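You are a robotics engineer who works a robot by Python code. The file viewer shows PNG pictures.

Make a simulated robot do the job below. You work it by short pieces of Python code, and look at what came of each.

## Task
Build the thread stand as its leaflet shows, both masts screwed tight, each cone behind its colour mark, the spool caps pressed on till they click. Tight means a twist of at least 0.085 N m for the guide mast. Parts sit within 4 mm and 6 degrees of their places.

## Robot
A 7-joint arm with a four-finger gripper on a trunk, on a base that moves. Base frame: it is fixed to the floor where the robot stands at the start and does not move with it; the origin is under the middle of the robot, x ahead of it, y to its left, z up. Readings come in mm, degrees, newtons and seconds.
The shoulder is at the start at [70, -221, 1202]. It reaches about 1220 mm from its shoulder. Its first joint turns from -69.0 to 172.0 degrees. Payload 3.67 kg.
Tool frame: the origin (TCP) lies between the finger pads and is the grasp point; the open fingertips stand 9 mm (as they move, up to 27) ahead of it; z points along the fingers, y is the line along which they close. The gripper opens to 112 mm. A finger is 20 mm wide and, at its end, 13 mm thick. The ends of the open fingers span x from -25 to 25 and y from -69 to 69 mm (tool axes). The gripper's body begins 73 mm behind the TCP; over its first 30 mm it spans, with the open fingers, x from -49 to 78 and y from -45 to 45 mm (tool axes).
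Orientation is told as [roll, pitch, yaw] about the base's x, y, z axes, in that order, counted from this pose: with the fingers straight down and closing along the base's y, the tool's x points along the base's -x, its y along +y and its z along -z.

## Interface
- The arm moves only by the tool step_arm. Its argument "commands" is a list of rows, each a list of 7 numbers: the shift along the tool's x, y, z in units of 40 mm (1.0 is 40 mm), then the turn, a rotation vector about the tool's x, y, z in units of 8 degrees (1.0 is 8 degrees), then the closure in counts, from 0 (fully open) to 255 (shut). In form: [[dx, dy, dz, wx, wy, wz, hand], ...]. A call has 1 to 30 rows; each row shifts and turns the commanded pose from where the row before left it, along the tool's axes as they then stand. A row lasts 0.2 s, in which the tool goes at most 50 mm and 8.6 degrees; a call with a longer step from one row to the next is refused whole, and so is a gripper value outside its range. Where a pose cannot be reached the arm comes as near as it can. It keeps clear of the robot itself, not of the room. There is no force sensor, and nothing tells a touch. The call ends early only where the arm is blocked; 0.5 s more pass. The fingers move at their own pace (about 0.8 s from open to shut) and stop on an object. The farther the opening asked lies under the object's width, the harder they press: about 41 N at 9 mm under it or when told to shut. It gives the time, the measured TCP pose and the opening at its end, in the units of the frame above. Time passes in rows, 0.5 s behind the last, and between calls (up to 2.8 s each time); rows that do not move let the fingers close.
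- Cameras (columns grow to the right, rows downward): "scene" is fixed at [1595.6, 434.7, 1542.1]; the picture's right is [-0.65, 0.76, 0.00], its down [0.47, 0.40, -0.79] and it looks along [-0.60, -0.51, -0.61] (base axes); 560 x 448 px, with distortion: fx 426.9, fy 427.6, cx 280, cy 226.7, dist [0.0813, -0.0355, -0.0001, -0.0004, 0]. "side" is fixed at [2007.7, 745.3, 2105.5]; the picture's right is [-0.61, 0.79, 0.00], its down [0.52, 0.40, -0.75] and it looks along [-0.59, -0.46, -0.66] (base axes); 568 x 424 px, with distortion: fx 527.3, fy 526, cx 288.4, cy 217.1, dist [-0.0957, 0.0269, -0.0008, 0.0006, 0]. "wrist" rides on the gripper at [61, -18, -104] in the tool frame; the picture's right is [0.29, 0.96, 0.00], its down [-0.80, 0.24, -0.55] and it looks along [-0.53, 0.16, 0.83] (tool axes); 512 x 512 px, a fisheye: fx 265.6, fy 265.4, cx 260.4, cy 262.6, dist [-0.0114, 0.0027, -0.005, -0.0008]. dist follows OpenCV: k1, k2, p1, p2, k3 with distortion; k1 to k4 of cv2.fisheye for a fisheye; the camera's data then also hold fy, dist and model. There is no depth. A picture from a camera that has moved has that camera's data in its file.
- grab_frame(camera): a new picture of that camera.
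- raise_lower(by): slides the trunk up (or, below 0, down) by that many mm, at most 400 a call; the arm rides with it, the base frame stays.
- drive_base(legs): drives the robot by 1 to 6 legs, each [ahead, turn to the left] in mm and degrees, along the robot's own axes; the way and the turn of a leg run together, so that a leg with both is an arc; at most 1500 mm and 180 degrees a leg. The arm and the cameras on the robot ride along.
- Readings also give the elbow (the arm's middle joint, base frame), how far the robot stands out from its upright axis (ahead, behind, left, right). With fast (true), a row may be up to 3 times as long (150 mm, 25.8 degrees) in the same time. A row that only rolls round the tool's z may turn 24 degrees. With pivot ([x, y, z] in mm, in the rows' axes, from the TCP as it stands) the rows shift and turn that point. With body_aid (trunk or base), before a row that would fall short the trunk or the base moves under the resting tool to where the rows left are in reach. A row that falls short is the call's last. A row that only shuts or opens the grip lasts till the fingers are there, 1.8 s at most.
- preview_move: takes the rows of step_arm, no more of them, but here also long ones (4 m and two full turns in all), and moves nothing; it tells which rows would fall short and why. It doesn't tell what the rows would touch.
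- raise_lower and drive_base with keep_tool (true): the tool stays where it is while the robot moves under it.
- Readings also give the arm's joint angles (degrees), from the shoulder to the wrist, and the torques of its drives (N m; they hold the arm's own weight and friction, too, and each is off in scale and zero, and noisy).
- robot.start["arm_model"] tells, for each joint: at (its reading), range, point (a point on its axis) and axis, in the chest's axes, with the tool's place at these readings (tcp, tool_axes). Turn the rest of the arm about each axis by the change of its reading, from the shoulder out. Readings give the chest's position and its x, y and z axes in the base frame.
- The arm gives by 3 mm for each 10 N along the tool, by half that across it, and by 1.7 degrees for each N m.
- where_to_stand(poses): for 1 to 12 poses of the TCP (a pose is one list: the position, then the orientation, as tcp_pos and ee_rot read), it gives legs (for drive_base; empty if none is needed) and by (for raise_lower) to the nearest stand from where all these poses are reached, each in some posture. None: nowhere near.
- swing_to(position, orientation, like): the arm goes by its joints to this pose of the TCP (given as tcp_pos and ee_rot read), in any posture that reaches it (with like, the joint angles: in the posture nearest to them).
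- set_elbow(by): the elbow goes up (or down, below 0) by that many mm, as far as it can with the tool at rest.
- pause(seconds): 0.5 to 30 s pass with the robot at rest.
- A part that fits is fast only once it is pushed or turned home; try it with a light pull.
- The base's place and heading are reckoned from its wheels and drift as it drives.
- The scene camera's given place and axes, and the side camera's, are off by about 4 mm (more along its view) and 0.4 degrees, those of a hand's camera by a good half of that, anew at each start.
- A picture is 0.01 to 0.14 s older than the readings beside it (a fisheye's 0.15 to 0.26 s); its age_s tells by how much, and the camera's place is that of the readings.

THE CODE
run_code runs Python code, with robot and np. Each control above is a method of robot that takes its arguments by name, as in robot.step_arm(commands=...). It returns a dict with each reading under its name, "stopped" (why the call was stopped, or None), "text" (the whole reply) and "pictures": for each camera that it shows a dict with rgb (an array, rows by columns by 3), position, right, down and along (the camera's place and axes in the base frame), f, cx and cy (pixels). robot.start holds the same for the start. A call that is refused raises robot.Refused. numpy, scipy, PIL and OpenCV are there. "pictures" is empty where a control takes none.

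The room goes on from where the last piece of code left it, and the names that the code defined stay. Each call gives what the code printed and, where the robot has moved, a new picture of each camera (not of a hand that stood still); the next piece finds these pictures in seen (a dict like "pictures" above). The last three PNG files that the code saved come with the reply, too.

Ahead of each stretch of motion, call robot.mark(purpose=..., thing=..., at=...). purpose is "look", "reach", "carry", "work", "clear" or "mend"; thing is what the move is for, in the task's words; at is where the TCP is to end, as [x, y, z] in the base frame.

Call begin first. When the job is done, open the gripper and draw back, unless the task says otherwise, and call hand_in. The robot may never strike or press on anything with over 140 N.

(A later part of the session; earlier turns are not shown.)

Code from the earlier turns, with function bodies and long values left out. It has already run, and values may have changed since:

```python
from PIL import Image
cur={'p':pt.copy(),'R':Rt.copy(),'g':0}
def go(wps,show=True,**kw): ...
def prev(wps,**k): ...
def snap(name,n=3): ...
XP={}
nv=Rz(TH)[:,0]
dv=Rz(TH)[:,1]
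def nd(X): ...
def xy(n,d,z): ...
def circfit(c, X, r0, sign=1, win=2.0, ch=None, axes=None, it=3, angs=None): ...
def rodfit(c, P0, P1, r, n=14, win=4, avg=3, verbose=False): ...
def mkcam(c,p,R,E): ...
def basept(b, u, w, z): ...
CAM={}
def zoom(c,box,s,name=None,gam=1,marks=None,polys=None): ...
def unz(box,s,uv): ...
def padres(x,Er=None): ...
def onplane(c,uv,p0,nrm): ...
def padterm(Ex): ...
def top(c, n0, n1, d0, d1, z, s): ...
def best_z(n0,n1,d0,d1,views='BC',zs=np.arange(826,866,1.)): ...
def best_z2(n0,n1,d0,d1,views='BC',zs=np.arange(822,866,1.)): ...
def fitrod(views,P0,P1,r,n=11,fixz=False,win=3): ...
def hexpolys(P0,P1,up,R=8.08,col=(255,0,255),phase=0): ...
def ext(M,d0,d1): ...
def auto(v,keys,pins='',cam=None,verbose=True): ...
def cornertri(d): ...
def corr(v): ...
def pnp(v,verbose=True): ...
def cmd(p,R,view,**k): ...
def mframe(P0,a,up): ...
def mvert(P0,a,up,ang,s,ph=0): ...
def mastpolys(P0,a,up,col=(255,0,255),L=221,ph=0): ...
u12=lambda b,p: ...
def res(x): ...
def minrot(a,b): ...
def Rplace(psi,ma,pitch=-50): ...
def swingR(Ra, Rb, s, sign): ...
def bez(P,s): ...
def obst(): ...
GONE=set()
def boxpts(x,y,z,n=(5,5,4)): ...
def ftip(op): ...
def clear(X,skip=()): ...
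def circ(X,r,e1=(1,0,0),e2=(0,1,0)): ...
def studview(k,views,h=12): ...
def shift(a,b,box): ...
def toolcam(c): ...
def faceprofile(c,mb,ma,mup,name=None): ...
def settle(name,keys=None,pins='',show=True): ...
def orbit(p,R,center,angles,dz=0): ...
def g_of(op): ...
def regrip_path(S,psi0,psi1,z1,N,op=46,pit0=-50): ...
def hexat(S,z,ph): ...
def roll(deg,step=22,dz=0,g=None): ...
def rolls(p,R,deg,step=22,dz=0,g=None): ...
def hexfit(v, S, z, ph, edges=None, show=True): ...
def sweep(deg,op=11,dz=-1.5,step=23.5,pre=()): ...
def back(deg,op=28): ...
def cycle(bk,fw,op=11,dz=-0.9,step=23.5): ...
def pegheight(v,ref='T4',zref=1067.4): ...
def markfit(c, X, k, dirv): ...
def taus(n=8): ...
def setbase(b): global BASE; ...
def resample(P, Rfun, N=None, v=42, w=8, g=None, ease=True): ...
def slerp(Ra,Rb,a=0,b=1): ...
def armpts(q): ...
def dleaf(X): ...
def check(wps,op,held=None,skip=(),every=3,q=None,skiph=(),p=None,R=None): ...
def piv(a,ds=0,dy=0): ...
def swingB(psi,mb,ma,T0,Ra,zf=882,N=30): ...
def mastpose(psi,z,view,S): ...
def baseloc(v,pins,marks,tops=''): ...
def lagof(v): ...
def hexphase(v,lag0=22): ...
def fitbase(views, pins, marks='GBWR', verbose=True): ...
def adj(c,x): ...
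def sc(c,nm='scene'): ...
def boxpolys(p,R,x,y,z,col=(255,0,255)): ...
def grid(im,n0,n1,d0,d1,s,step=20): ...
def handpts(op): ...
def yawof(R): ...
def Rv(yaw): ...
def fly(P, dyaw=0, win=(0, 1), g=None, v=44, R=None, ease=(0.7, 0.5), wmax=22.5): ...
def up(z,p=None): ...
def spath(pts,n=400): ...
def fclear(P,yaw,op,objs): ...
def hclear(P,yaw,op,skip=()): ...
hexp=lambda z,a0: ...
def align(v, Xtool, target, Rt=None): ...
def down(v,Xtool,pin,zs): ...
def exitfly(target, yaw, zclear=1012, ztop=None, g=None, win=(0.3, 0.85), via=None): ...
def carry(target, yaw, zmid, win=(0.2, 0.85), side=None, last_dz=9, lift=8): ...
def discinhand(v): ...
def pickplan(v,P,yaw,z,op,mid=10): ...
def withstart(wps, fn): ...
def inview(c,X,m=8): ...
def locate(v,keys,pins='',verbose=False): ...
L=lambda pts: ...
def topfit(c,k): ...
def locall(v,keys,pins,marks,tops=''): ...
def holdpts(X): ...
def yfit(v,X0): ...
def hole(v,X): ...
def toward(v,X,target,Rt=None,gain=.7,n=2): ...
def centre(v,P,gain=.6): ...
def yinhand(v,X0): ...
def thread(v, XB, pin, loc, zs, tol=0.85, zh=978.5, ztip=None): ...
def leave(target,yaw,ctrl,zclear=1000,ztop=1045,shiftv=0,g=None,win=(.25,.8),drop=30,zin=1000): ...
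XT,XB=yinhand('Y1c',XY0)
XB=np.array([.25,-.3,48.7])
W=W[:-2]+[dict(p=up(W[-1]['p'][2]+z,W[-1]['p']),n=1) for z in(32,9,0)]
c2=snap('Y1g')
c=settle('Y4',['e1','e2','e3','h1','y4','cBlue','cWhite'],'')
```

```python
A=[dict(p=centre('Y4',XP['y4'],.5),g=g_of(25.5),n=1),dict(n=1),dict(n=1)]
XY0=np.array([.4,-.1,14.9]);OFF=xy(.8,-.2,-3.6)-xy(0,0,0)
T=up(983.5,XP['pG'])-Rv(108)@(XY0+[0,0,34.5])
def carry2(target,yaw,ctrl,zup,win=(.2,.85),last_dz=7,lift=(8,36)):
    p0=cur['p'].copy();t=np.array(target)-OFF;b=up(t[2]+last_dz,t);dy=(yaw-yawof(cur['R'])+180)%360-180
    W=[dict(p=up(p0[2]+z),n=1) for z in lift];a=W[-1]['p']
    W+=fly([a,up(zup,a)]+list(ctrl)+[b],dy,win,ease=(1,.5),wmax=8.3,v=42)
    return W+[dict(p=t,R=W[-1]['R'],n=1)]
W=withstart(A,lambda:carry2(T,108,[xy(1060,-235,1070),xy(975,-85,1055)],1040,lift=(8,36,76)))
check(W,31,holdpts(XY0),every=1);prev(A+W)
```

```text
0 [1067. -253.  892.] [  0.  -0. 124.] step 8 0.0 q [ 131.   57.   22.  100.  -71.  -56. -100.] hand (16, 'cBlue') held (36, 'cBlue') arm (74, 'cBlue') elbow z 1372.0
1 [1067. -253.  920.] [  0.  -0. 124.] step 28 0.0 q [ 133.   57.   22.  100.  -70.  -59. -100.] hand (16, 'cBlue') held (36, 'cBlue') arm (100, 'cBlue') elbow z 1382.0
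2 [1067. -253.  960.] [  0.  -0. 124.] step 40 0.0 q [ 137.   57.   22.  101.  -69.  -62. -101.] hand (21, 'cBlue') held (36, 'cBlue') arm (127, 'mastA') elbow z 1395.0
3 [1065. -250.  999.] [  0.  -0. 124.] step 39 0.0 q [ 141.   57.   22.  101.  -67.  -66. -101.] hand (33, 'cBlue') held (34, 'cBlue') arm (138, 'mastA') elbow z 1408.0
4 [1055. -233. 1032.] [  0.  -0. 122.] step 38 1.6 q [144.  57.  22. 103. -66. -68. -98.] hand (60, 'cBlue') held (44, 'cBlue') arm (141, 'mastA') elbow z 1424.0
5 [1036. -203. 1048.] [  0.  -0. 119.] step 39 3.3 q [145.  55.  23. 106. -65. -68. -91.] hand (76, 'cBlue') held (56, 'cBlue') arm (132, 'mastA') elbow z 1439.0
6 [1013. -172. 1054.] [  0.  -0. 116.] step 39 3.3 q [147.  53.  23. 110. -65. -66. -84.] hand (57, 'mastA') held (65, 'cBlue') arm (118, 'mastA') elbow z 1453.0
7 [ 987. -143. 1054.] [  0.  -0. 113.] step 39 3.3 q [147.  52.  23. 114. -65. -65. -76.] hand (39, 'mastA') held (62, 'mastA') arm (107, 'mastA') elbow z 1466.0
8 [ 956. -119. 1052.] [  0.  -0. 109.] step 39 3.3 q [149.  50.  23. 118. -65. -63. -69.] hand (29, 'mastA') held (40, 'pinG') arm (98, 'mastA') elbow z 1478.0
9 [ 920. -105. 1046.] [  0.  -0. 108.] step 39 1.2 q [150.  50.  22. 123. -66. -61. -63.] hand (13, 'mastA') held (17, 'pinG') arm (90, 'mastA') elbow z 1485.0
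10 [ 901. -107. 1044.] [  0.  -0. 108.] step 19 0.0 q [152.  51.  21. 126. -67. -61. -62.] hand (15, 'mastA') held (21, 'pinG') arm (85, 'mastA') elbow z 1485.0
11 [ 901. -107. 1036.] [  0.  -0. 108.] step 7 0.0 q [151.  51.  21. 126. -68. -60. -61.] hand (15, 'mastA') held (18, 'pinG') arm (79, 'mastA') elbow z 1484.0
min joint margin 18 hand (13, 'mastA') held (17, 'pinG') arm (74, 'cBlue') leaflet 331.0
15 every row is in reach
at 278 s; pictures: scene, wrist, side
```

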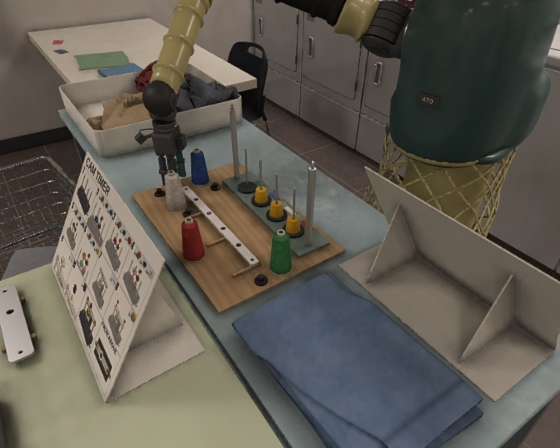

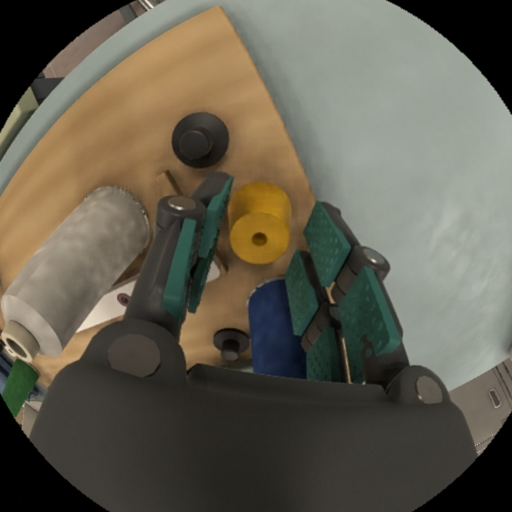

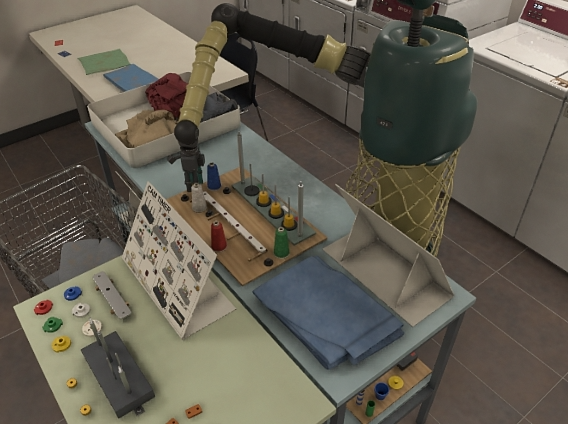

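```python
W=withstart(A,lambda:carry2(T,108,[xy(1060,-225,1070),xy(985,-62,1055)],1040,lift=(8,36,76),win=(.15,.7)))
check(W,31,holdpts(XY0),every=0)
robot.mark(purpose='carry',thing='cone holder',at=[float(x) for x in up(910,XP['pG'])])
go(A+W)
settle('Y4c',show=False)
KG=['e1','e2','e3','e4','h2','h1','cGreen']
c=locall('Y4c',KG,'','','')
XT,XB=yinhand('Y4c',XY0)
print('hole',nd(hole('Y4c',XB)),'pin',nd(XP['pG']))
zoom(c,(0,0,512,512),2,'w.png',gam=.8,polys=[(np.array([XP['b'+k],XP['p'+k]]),(255,0,255)) for k in 'GB']+[(circ(up(1064.8,XP['s1']),4),(255,0,255)),(circ(up(1081,XP['s1']),3),(255,0,255))])
```

```text
min joint margin 18 hand (15, 'mastA') held (17, 'pinG') arm (74, 'cBlue') leaflet 329.0
t 282.9 tcp [846.2, -330.4, 1031.4] rot [0.2, -0.4, 108.0] open 29.6 stop None 
  q [151.1, 50.7, 20.4, 125.7, -67.7, -59.9, -61.4] tau [27.33, -22.38, 15.09, -5.36, 0.2, -0.08, 0.03] chest [266.4, -1.1, 1201.2]
  err [ 0.8 -0.5 -5.1] [0.  0.1 0. ] rows 15
Y4c cam in tool [  61.3  -17.8 -103.5] [0.23, -0.06, -0.15]
Y4c true [ 901.3 -107.4 1032.4] [-0.04, -0.41, 108.15] dpose [-0.76, 0.46, 1.08, 0.1, -0.01, 0.11] sd [0.32, 0.38, 0.49, 0.09, 0.09, 0.05] true-cmd [ 0.1 -0.5 -4.1] 
   {'e1': (-0.0, 0.0), 'e2': (0.0, -0.0), 'e3': (-0.0, -0.0), 'e4': (0.1, 0.0), 'h2': (-0.0, 0.1), 'cGreen': (-0.1, 0.1)}
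Y4c true [ 901.3 -107.4 1032.4] [-0.04, -0.41, 108.15] dpose [-0.76, 0.46, 1.08, 0.1, -0.01, 0.11] sd [0.32, 0.38, 0.49, 0.09, 0.09, 0.05] true-cmd [ 0.1 -0.5 -4.1] 
   {'e1': (-0.0, 0.0), 'e2': (0.0, -0.0), 'e3': (-0.0, -0.0), 'e4': (0.1, 0.0), 'h2': (-0.0, 0.1), 'cGreen': (-0.1, 0.1)}
Y4c top [-0.4 -0.3 15.8] rim e 0.07 foot [-0.2  0.  50.3] 19.42 foot-top x 0.17
hole [ 901.1 -106.8  982.1] pin [ 902.3 -107.4  976.4]
at 283 s; pictures: scene, wrist, side, w.png
```

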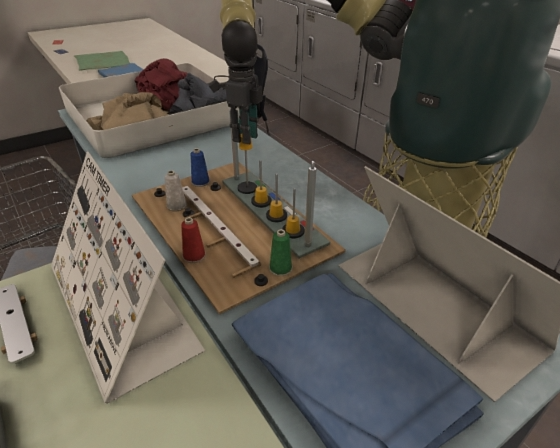

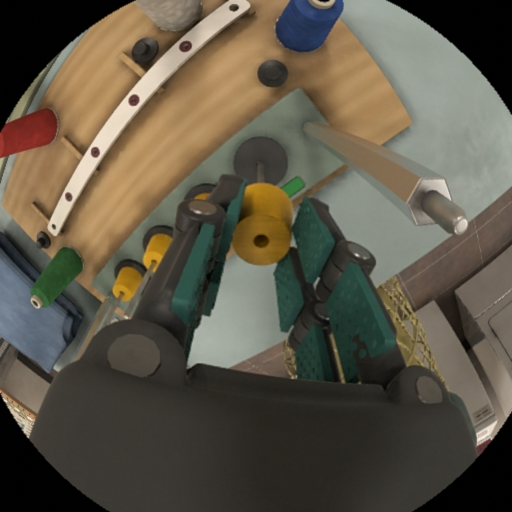

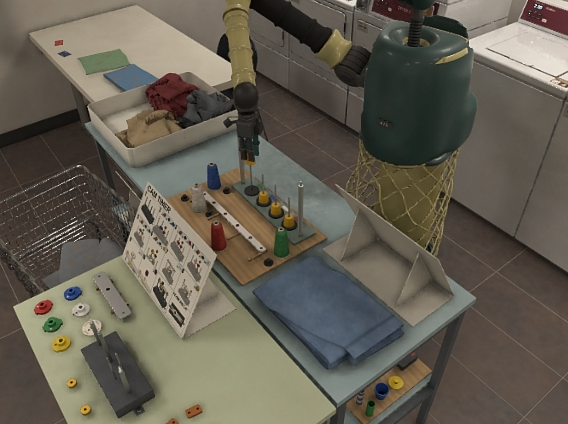

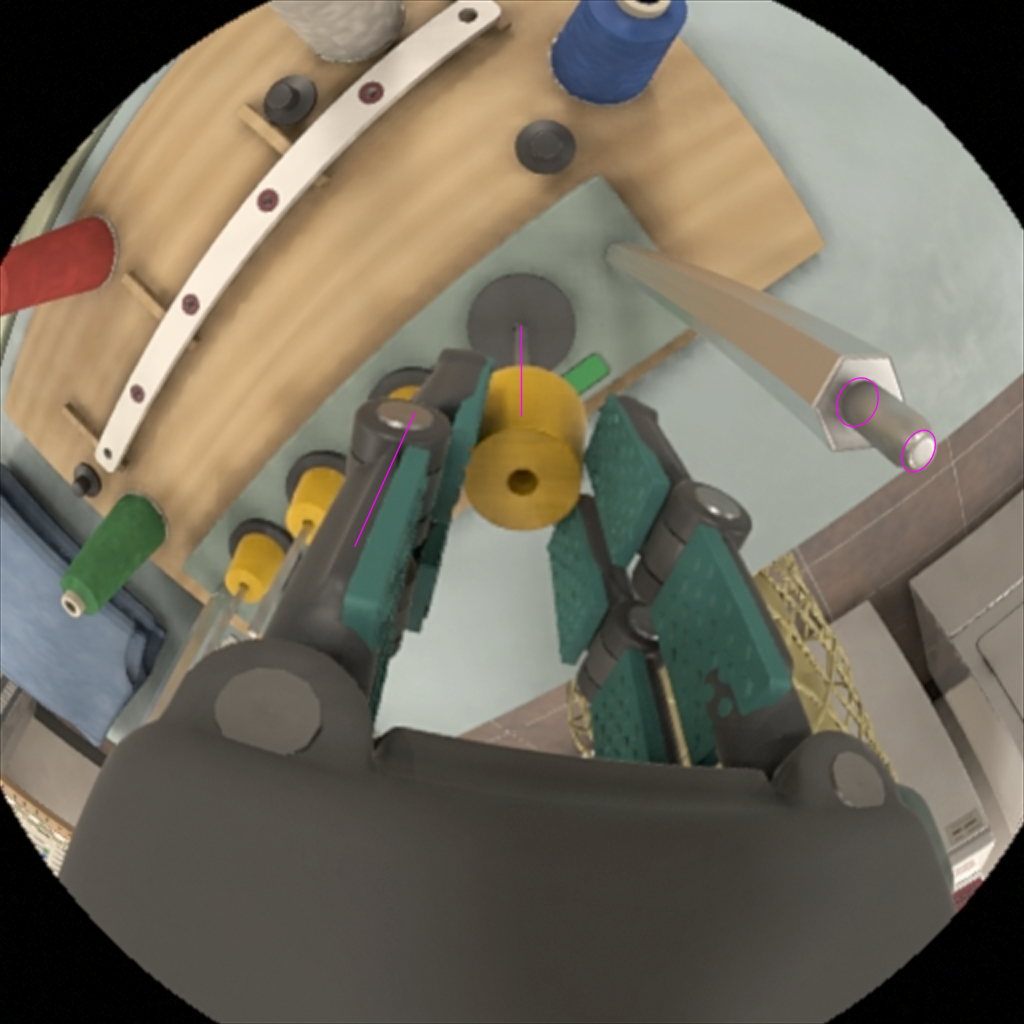

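```python
o=rodfit(c,up(856,XP['bG']),up(890,XP['bG']),2.9,n=6,win=3,avg=2);print([round(x[1],2) for x in o])
print('disc',nd(circfit(c,up(850,XP['bG']),29,1,2,angs=np.r_[0:360:7.5])[0]))
print('peg top',[ (z,nd(circfit(c,up(z,XP['s1']),3.0,-1,1.2)[0]),circfit(c,up(z,XP['s1']),3.0,-1,1.2)[1:]) for z in(1080.5,1081,1081.5)],nd(XP['s1']))
for v in('D1c','D1d','Y4c'):
    o=rodfit(CAM[v],up(1068,XP['s1']),up(1076,XP['s1']),4,n=4,win=2,avg=.6);print(v,[(round(x[1],2),round(x[2],2)) for x in o])
zoom(c,(390,160,490,250),9,'w.png',gam=.8,polys=[(circ(up(1064.8,XP['s1']),4),(255,0,255)),(circ(up(1064.8,XP['s1']),9.24),(255,0,255)),(circ(up(1081,XP['s1']),3),(255,0,255))])
```

```text
[np.float64(-0.1), np.float64(-0.1), np.float64(0.1), np.float64(0.2), np.float64(0.2), np.float64(0.1)]
disc [ 902.9 -108.1  850. ]
peg top [(1080.5, array([ 899.4, -173. , 1080.5]), (np.float64(2.2888885723216825), np.float64(0.08785725313182047))), (1081, array([ 899.9, -172.8, 1081. ]), (np.float64(2.2878386304731055), np.float64(0.11161760011812696))), (1081.5, array([ 900.4, -172.5, 1081.5]), (np.float64(2.2668779132898838), np.float64(0.1100210259362171)))] [ 900.5 -172.3  852. ]
D1c [(np.float64(0.3), np.float64(3.9)), (np.float64(0.1), np.float64(4.4)), (np.float64(0.8), np.float64(4.4))]
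D1d [(np.float64(0.1), np.float64(3.9)), (np.float64(0.2), np.float64(4.0))]
Y4c [(np.float64(0.2), np.float64(3.9)), (np.float64(0.2), np.float64(3.9)), (np.float64(0.1), np.float64(3.9)), (np.float64(0.2), np.float64(3.9))]
at 283 s; pictures: w.png
```

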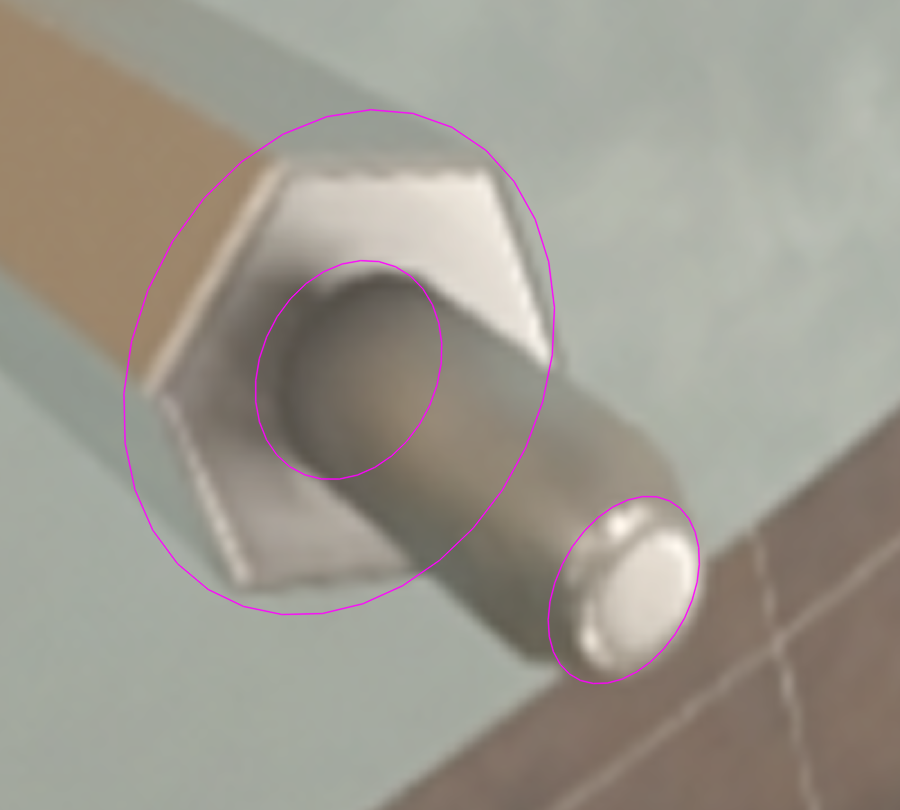

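```python
XB=np.array([.1,-.15,49.7])
ok=thread('Y4c',XB,XP['pG']-nv*.15,lambda v:locate(v,KG),[976.5,973.5,969.5,962,948,925,898,872,860])
c=snap('Y4e');yinhand('Y4e',XT)
zoom(c,(0,0,512,512),2,'w.png',gam=.8)
```

```text
Y4c2 cam in tool [  62.1  -17.1 -102.8] [0.24, -0.02, -0.12]
Y4c2 true [ 900.8 -107.8 1028.9] [-0.25, 0.07, 108.12] dpose [0.29, -0.22, 1.16, 0.05, -0.06, 0.08] sd [0.33, 0.34, 0.49, 0.08, 0.09, 0.05] true-cmd [-0.8 -1.  -3.4] 
   {'e1': (-0.1, -0.0), 'e2': (0.0, -0.1), 'e3': (0.0, -0.0), 'e4': (0.0, 0.0), 'h2': (-0.0, 0.1), 'cGreen': (-0.1, 0.2)}
hole [ 901.2 -107.7  979.2] pin [ 902.1 -107.4  976.4]
NOT ALIGNED
Y4e cam in tool [  62.1  -17.1 -102.8] [0.24, -0.02, -0.12]
Y4e top [-0.2 -0.3 15.5] rim e 0.09 foot [ 0.1 -0.  50. ] 19.24 foot-top x 0.12
at 285 s; pictures: scene, wrist, side, w.png
```

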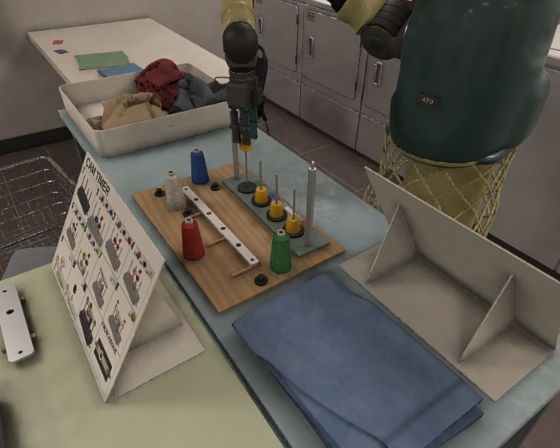

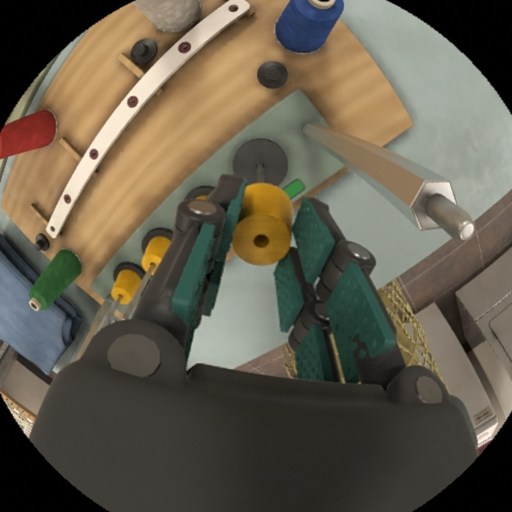

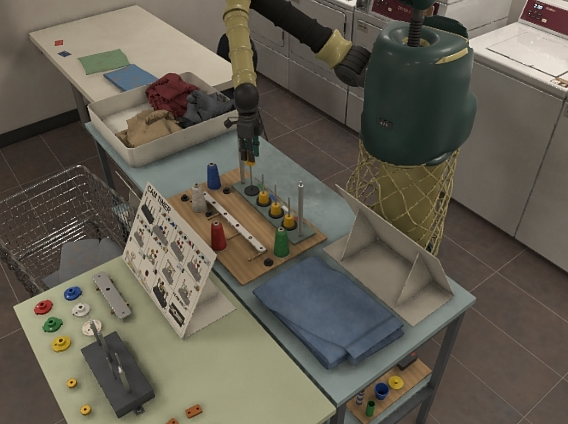

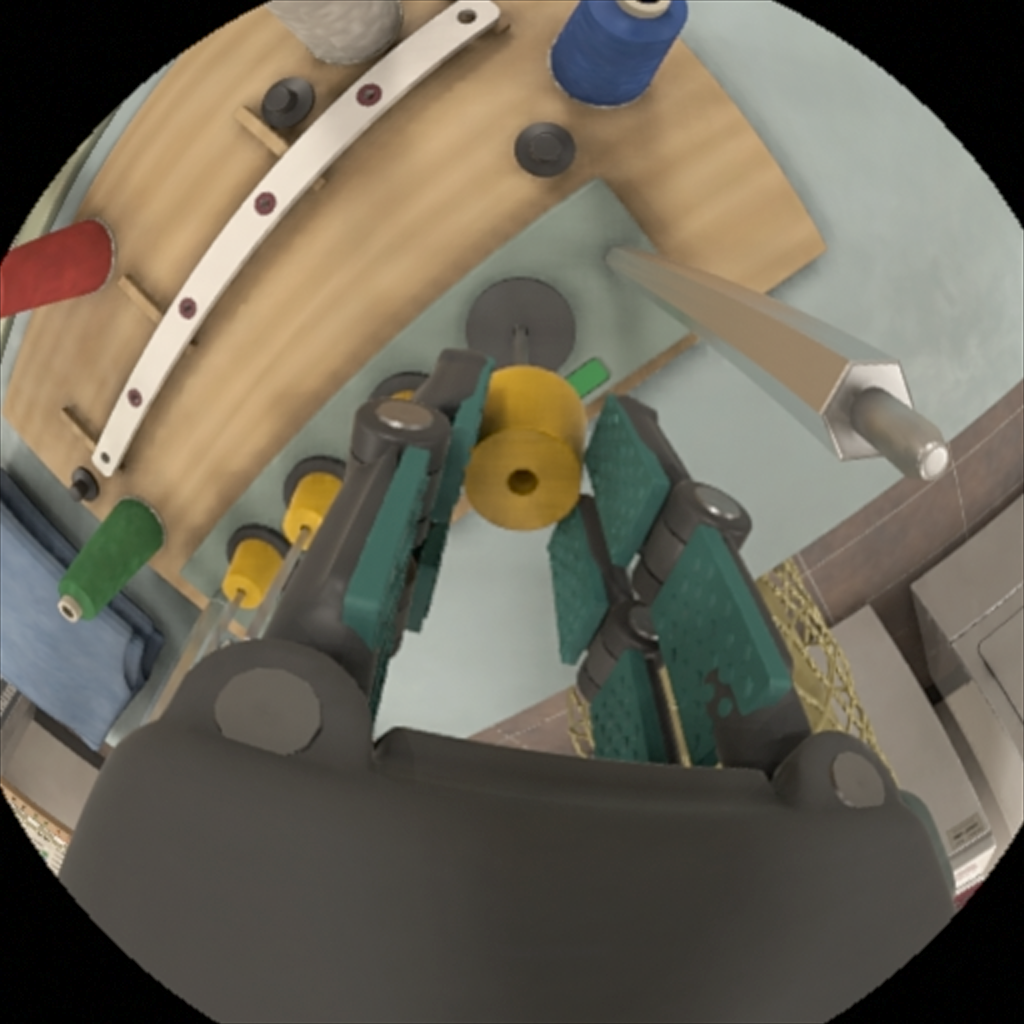

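```python
pin=XP['pG']-nv*.15
W=[toward('Y4c2',XB,up(977.5,pin),n=1,gain=.9)]+down('Y4c2',XB,pin,[976,973.5,969.5,962,948,925,898,872,860])
go(W)
c=snap('Y4e');yinhand('Y4e',XT)
zoom(c,(0,0,512,512),2,'w.png',gam=.8)
```

```text
t 288.0 tcp [846.6, -331.0, 907.9] rot [0.1, 0.1, 108.1] open 29.6 stop None 
  q [138.0, 48.2, 18.3, 125.5, -79.6, -48.6, -54.2] tau [30.18, -19.18, 14.53, -2.12, 0.4, 0.16, -0.07] chest [268.4, -0.7, 1201.7]
  err [-0.5 -1.3 -5.2] [-0.  -0.3  0.1] rows 10
Y4e cam in tool [  60.   -17.8 -103.4] [0.1, -0.11, -0.02]
Y4e top [ 0.6 -0.3 14.5] rim e 0.08 foot [ 0.7 -0.4 49. ] 18.89 foot-top x -0.41
at 288 s; pictures: scene, wrist, side, w.png
```

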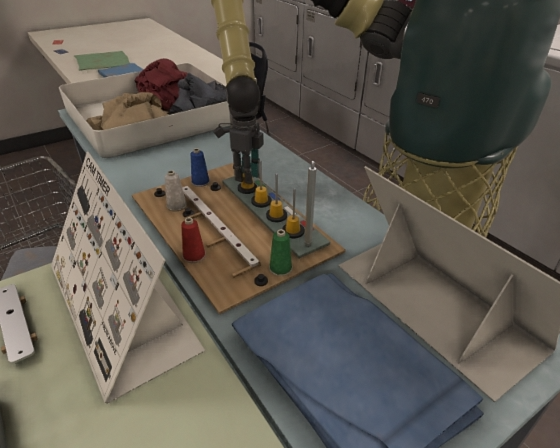

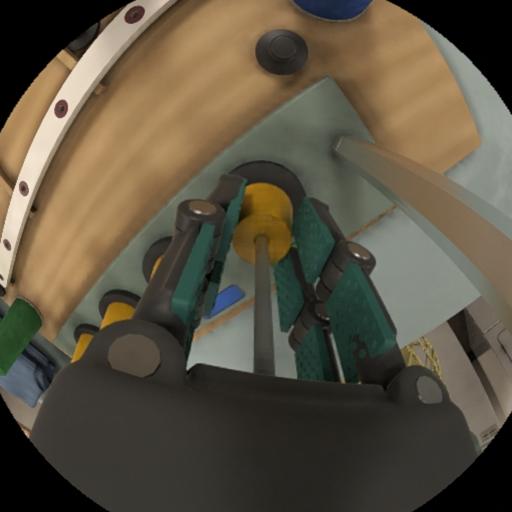

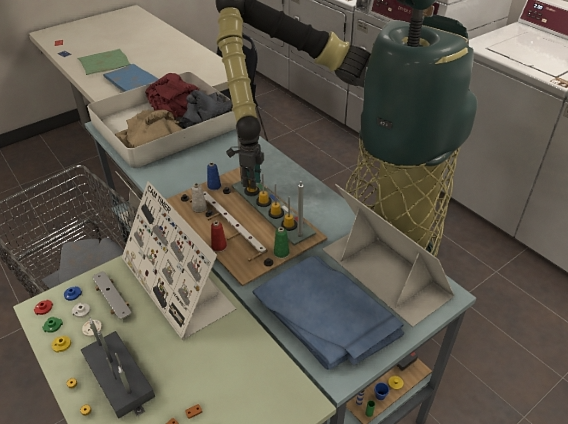

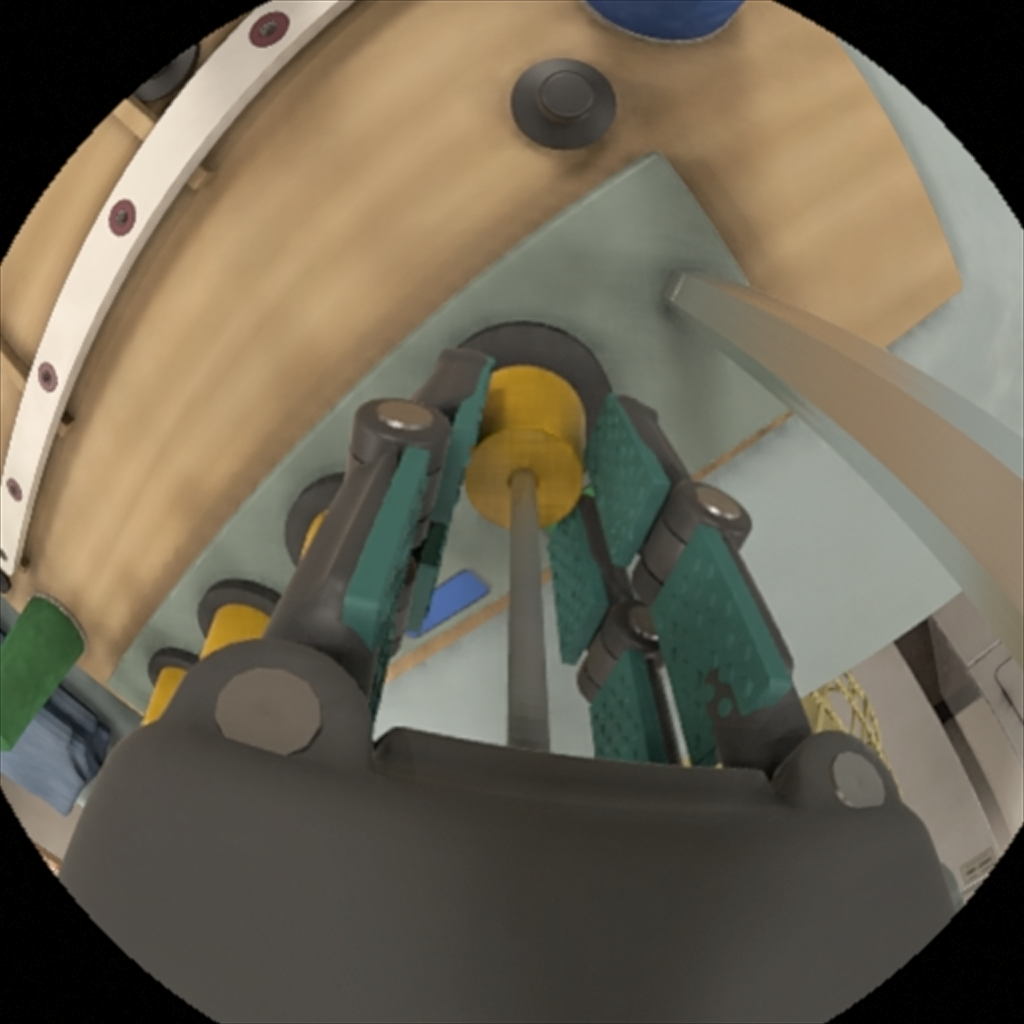

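```python
for v,k in(('Y3','cRed'),('Y3a','cRed')):
    for z in(922,926,930):
        X,r,e=circfit(CAM[v],up(z,XP[k]),18.5,0,2.5,(1,-1,0),angs=np.arange(0,360,7.5));print(v,z,nd(X)[:2]-nd(XP[k])[:2],round(r,2),round(e,2))
prof=[(832,26.5),(926,18.5),(934,9),(941.5,9)]
ims=[]
for v,k,box in(('D3','cGreen',(0,100,200,300)),('Y4','cWhite',(0,170,200,370))):
    ims.append(zoom(CAM[v],box,4,gam=.8,polys=[(circ(up(z,XP[k]),r),(255,0,255)) for z,r in prof]))
Image.fromarray(np.hstack(ims)).save('w.png')
```

```text
Y3 922 [-1.4 -0.9] 20.03 0.04
Y3 926 [-0.6 -0.4] 19.14 0.04
Y3 930 [0.1 0.1] 18.24 0.04
Y3a 922 [-0.   0.1] 19.02 0.65
Y3a 926 [-0.9 -0.7] 19.5 0.12
Y3a 930 [0.3 0.4] 18.04 0.1
at 288 s; pictures: w.png
```

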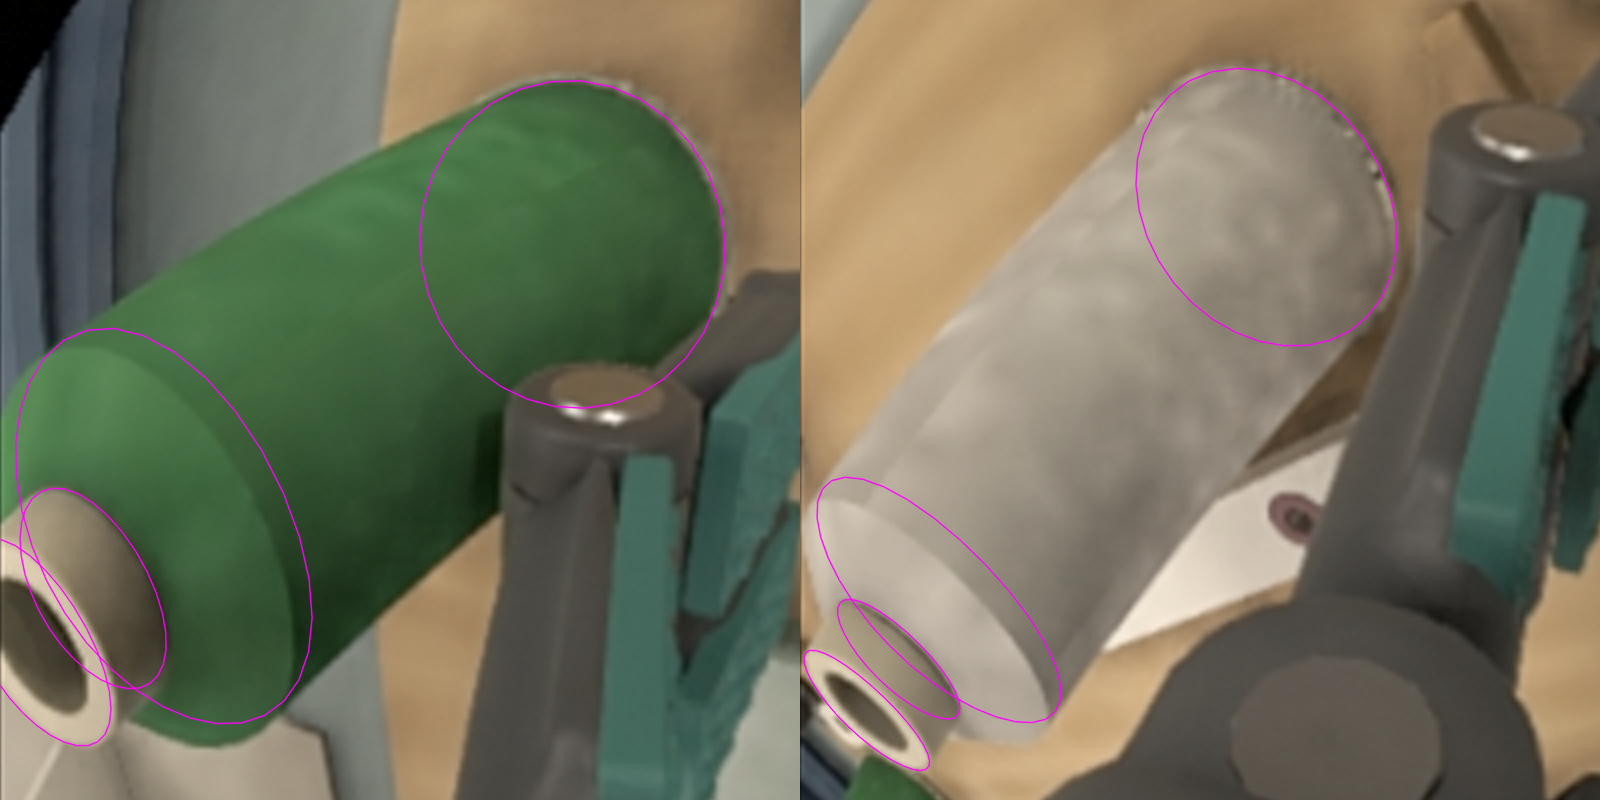

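```python
OFF=xy(0,-.6,-3.8)-xy(0,0,0)
GONE.add('cBlue')
W=leave(up(931.3,XP['cBlue']),104,[xy(1000,-75,1030),xy(1005,-200,1025)],ztop=1050,zin=1025,drop=42,g=g_of(56),shiftv=dv*2)
check(W,56,every=1);prev([dict(g=g_of(44))]+W)
```

```text
0 [ 903. -106.  934.] [  0.  -0. 108.] step 21 0.0 q [141.  49.  19. 126. -76. -51. -56.] hand (15, 'mastA') held (999, '') arm (5, 'mastA') elbow z 1453.0
1 [ 903. -105.  967.] [  0.  -0. 108.] step 33 0.0 q [144.  49.  20. 126. -73. -54. -58.] hand (16, 'mastA') held (999, '') arm (23, 'mastA') elbow z 1464.0
2 [ 903. -104. 1000.] [  0.  -0. 108.] step 33 0.0 q [147.  50.  20. 126. -70. -57. -60.] hand (17, 'mastA') held (999, '') arm (49, 'mastA') elbow z 1474.0
3 [ 921. -103. 1025.] [  0.  -0. 108.] step 31 0.0 q [148.  49.  22. 123. -67. -60. -62.] hand (9, 'mastA') held (999, '') arm (73, 'mastA') elbow z 1480.0
4 [ 958. -119. 1031.] [  0.  -0. 107.] step 41 0.6 q [147.  50.  22. 118. -66. -61. -66.] hand (18, 'mastA') held (999, '') arm (81, 'mastA') elbow z 1474.0
5 [ 983. -152. 1028.] [  0.  -0. 106.] step 41 1.3 q [147.  52.  21. 115. -66. -62. -70.] hand (22, 'mastA') held (999, '') arm (81, 'mastA') elbow z 1461.0
6 [ 993. -191. 1021.] [  0.  -0. 105.] step 42 1.3 q [148.  55.  18. 113. -67. -64. -72.] hand (30, 'mastA') held (999, '') arm (81, 'mastA') elbow z 1446.0
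7 [ 993. -229. 1004.] [  0.  -0. 104.] step 41 0.8 q [150.  58.  15. 112. -70. -64. -74.] hand (44, 'mastA') held (999, '') arm (79, 'mastA') elbow z 1428.0
8 [ 992. -238.  977.] [  0.  -0. 104.] step 28 0.0 q [148.  59.  14. 112. -71. -62. -74.] hand (48, 'mastA') held (999, '') arm (66, 'mastA') elbow z 1417.0
9 [ 992. -238.  948.] [  0.  -0. 104.] step 29 0.0 q [145.  59.  14. 112. -73. -59. -73.] hand (48, 'mastA') held (999, '') arm (53, 'mastA') elbow z 1408.0
10 [ 992. -238.  935.] [  0.  -0. 104.] step 13 0.0 q [144.  59.  14. 112. -74. -58. -73.] hand (48, 'mastA') held (999, '') arm (50, 'mastA') elbow z 1405.0
min joint margin 18 hand (9, 'mastA') held (999, '') arm (5, 'mastA') leaflet 328.0
12 every row is in reach
at 288 s; pictures: scene, wrist, side
```

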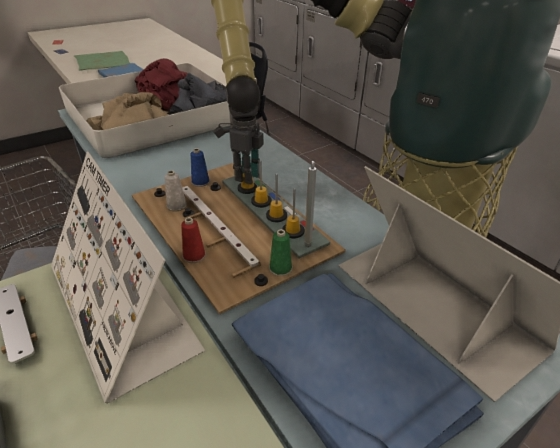

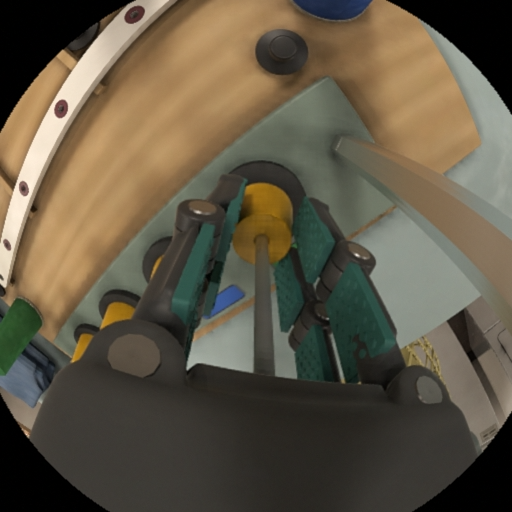

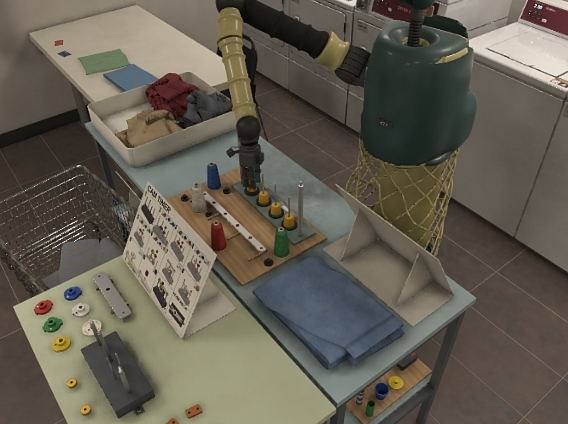

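```python
W=leave(up(931.3,XP['cBlue']),104,[xy(985,-40,1030),xy(1035,-190,1025)],ztop=1050,zin=1025,drop=42,shiftv=dv*4)
for w in W[5:]: w['g']=g_of(56)
check(W[:5],42,every=0);check(W,56,every=2)
robot.mark(purpose='clear',thing='cone holder',at=[float(x) for x in up(1000)])
go([dict(g=g_of(42)),dict(n=1)],show=False)
c2=snap('Y4g');zoom(c2,(180,130,350,400),3.5,'w2.png',gam=.8)
robot.mark(purpose='reach',thing='blue cone',at=[float(x) for x in up(931,XP['cBlue'])])
go(W)
c=settle('CB',['e1','e2','e3','h1','cBlue','cWhite'],'')
print(c['TR'].T@(XP['cBlue']-c['Tp']))
zoom(c,(0,0,512,512),2,'w.png',gam=.8)
```

```text
min joint margin 18 hand (15, 'pinG') held (999, '') arm (6, 'mastA') leaflet 323.0
0 [ 903. -105.  934.] [  0.  -0. 108.] step 21 0.0 q [141.  49.  19. 126. -76. -51. -56.] hand (16, 'mastA') held (999, '') arm (6, 'mastA') elbow z 1453.0
2 [ 903. -102. 1000.] [  0.  -0. 108.] step 33 0.0 q [147.  50.  20. 126. -70. -57. -59.] hand (18, 'mastA') held (999, '') arm (50, 'mastA') elbow z 1475.0
4 [ 953. -101. 1031.] [  0.  -0. 108.] step 37 0.2 q [146.  48.  23. 119. -66. -60. -65.] hand (23, 'mastA') held (999, '') arm (86, 'mastA') elbow z 1479.0
6 [ 996. -160. 1025.] [  0.  -0. 106.] step 38 1.1 q [146.  52.  21. 113. -66. -63. -71.] hand (31, 'mastA') held (999, '') arm (86, 'mastA') elbow z 1456.0
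8 [ 996. -230. 1001.] [  0.  -0. 104.] step 37 0.4 q [149.  58.  15. 112. -70. -64. -74.] hand (47, 'mastA') held (999, '') arm (79, 'mastA') elbow z 1426.0
10 [ 992. -238.  948.] [  0.  -0. 104.] step 29 0.0 q [145.  59.  14. 112. -73. -59. -73.] hand (48, 'mastA') held (999, '') arm (53, 'mastA') elbow z 1408.0
11 [ 992. -238.  935.] [  0.  -0. 104.] step 13 0.0 q [144.  59.  14. 112. -74. -58. -73.] hand (48, 'mastA') held (999, '') arm (50, 'mastA') elbow z 1404.0
min joint margin 18 hand (16, 'mastA') held (999, '') arm (6, 'mastA') leaflet 323.0
Y4g cam in tool [  61.   -17.  -102.9] [0.04, -0.03, -0.09]
t 291.6 tcp [900.9, -480.6, 930.7] rot [0.4, 0.0, 104.2] open 56.1 stop None 
  q [143.3, 58.6, 14.1, 111.8, -73.7, -57.7, -73.1] tau [29.65, -25.91, 15.86, -4.24, 0.08, 0.01, 0.03] chest [267.3, -1.1, 1201.4]
  err [ 1.  -0.9 -4.4] [-0.  -0.   0.2] rows 12
t 292.1 tcp [900.5, -480.3, 930.3] rot [0.4, -0.1, 103.8] open 56.1 stop None 
  q [143.3, 58.5, 13.9, 111.9, -73.7, -57.6, -72.6] tau [28.82, -26.51, 17.22, -3.86, 0.0, -0.21, 0.09] chest [267.2, -1.3, 1201.3]
CB cam in tool [  59.   -19.4 -103.2] [0.16, -0.07, -0.05]
CB true [ 992.3 -237.8  930.5] [0.43, -0.08, 103.94] dpose [-0.28, -0.1, 0.7, 0.02, 0.1, 0.14] sd [0.11, 0.16, 0.26, 0.04, 0.08, 0.05] true-cmd [ 0.8  0.4 -4.6] 
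   {'e1': (0.0, -0.0), 'e2': (0.1, -0.0), 'e3': (0.0, 0.1), 'h1': (0.1, 0.1), 'cBlue': (-0.1, -0.0), 'cWhite': (-0.3, -0.1)}
[  0.5   1.2 -10.9]
at 292 s; pictures: scene, wrist, side, w2.png, w.png
```

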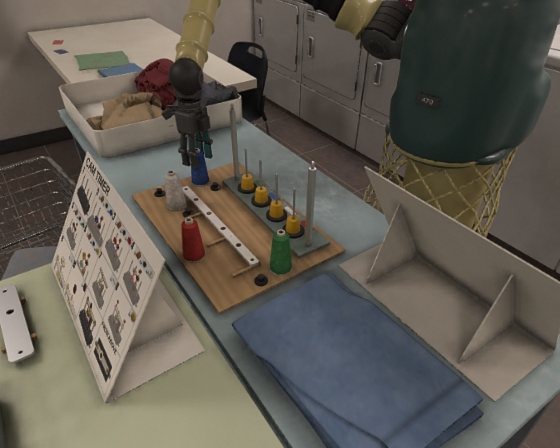

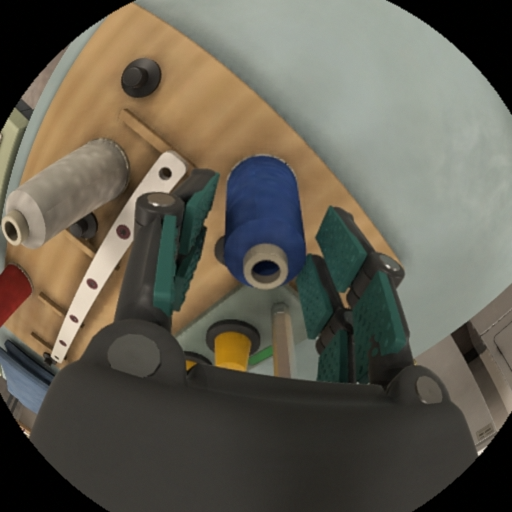

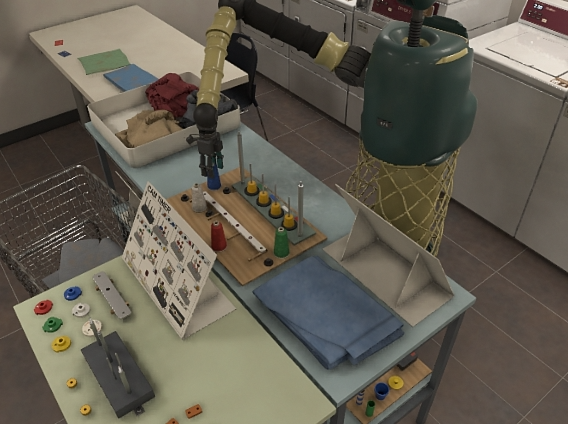

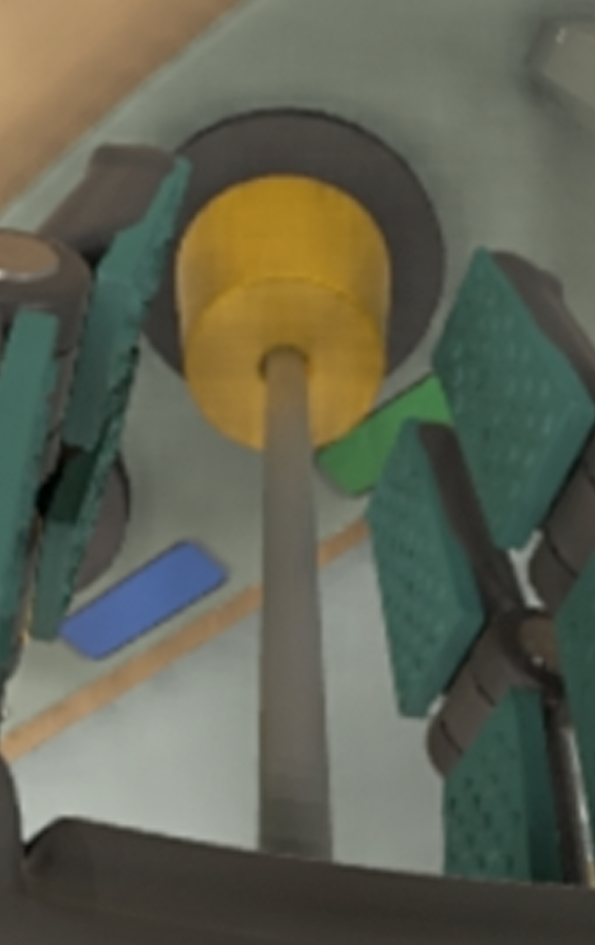

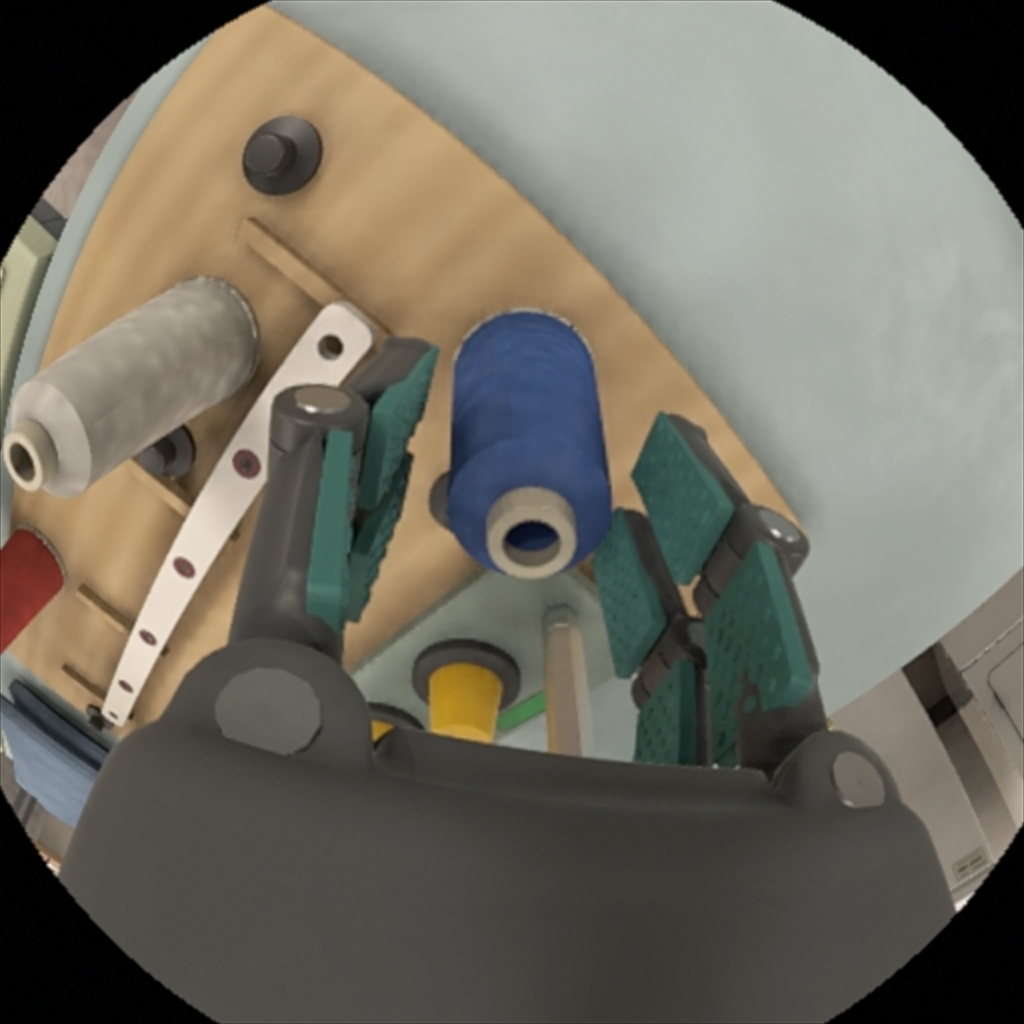

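```python
def conepts(X):
    a=np.linspace(0,2*np.pi,24);return np.vstack([np.c_[X[0]+r*np.cos(a),X[1]+r*np.sin(a),np.full(24,X[2]+z)] for r,z in((19,12),(21,35),(23,60),(25.5,85),(27.5,109.6),(14,109.6),(0,109.6))])
XC0=np.array([.5,0,-10.9])
A=[dict(p=centre('CB',XP['cBlue'],.5),g=g_of(33.5),n=1),dict(n=1),dict(n=1)]
OFF=xy(.8,0,-3.6)-xy(0,0,0)
T=up(986,XP['pB'])-Rv(100)@(XC0+[0,0,109.6])
W=withstart(A,lambda:carry2(T,100,[xy(1010,-170,1105),xy(985,-40,1110)],1050,lift=(8,32),last_dz=8))
check(W,40,conepts(XC0),every=1);prev(A+W)
```

```text
0 [ 991. -239.  943.] [  0.  -0. 104.] step 8 0.0 q [145.  59.  14. 112. -73. -59. -73.] hand (48, 'mastA') held (76, 'mastA') arm (52, 'mastA') elbow z 1408.0
1 [ 991. -239.  967.] [  0.  -0. 104.] step 24 0.0 q [147.  59.  14. 112. -72. -61. -74.] hand (48, 'mastA') held (76, 'mastA') arm (61, 'mastA') elbow z 1415.0
2 [ 992. -233. 1004.] [  0.  -0. 104.] step 37 0.0 q [150.  58.  15. 112. -70. -64. -74.] hand (46, 'mastA') held (73, 'mastA') arm (80, 'mastA') elbow z 1428.0
3 [ 994. -215. 1037.] [  0.  -0. 104.] step 37 0.2 q [151.  57.  17. 112. -67. -66. -74.] hand (48, 'mastA') held (66, 'mastA') arm (99, 'mastA') elbow z 1444.0
4 [ 995. -188. 1063.] [  0.  -0. 103.] step 38 0.7 q [151.  54.  19. 112. -64. -67. -72.] hand (36, 'mastA') held (59, 'mastA') arm (117, 'mastA') elbow z 1462.0
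5 [ 992. -155. 1081.] [  0.   0. 102.] step 38 0.7 q [151.  51.  21. 112. -62. -67. -69.] hand (42, 'mastA') held (56, 'mastA') arm (132, 'mastA') elbow z 1479.0
6 [ 985. -120. 1093.] [  0.   0. 102.] step 38 0.7 q [150.  48.  24. 113. -60. -66. -66.] hand (55, 'mastA') held (55, 'pinG') arm (145, 'mastA') elbow z 1494.0
7 [ 972.  -86. 1100.] [  0.   0. 101.] step 38 0.7 q [149.  45.  26. 114. -58. -65. -62.] hand (62, 'mastA') held (47, 'pinG') arm (157, 'mastA') elbow z 1509.0
8 [ 951.  -55. 1102.] [  0.   0. 100.] step 38 0.7 q [149.  43.  27. 117. -57. -64. -58.] hand (77, 'mastA') held (34, 'pinB') arm (167, 'mastA') elbow z 1522.0
9 [ 921.  -32. 1099.] [  0.   0. 100.] step 37 0.2 q [150.  41.  28. 120. -57. -62. -54.] hand (93, 'mastA') held (21, 'pinB') arm (172, 'mastA') elbow z 1532.0
10 [ 903.  -27. 1096.] [  0.   0. 100.] step 19 0.0 q [151.  41.  28. 123. -58. -61. -52.] hand (91, 'pinB') held (18, 'pinB') arm (172, 'mastA') elbow z 1536.0
11 [ 903.  -27. 1088.] [  0.   0. 100.] step 8 0.0 q [150.  41.  28. 123. -58. -60. -51.] hand (84, 'pinB') held (10, 'pinB') arm (166, 'mastA') elbow z 1534.0
min joint margin 19 hand (36, 'mastA') held (10, 'pinB') arm (52, 'mastA') leaflet 263.0
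15 every row is in reach
at 292 s; pictures: scene, wrist, side
```

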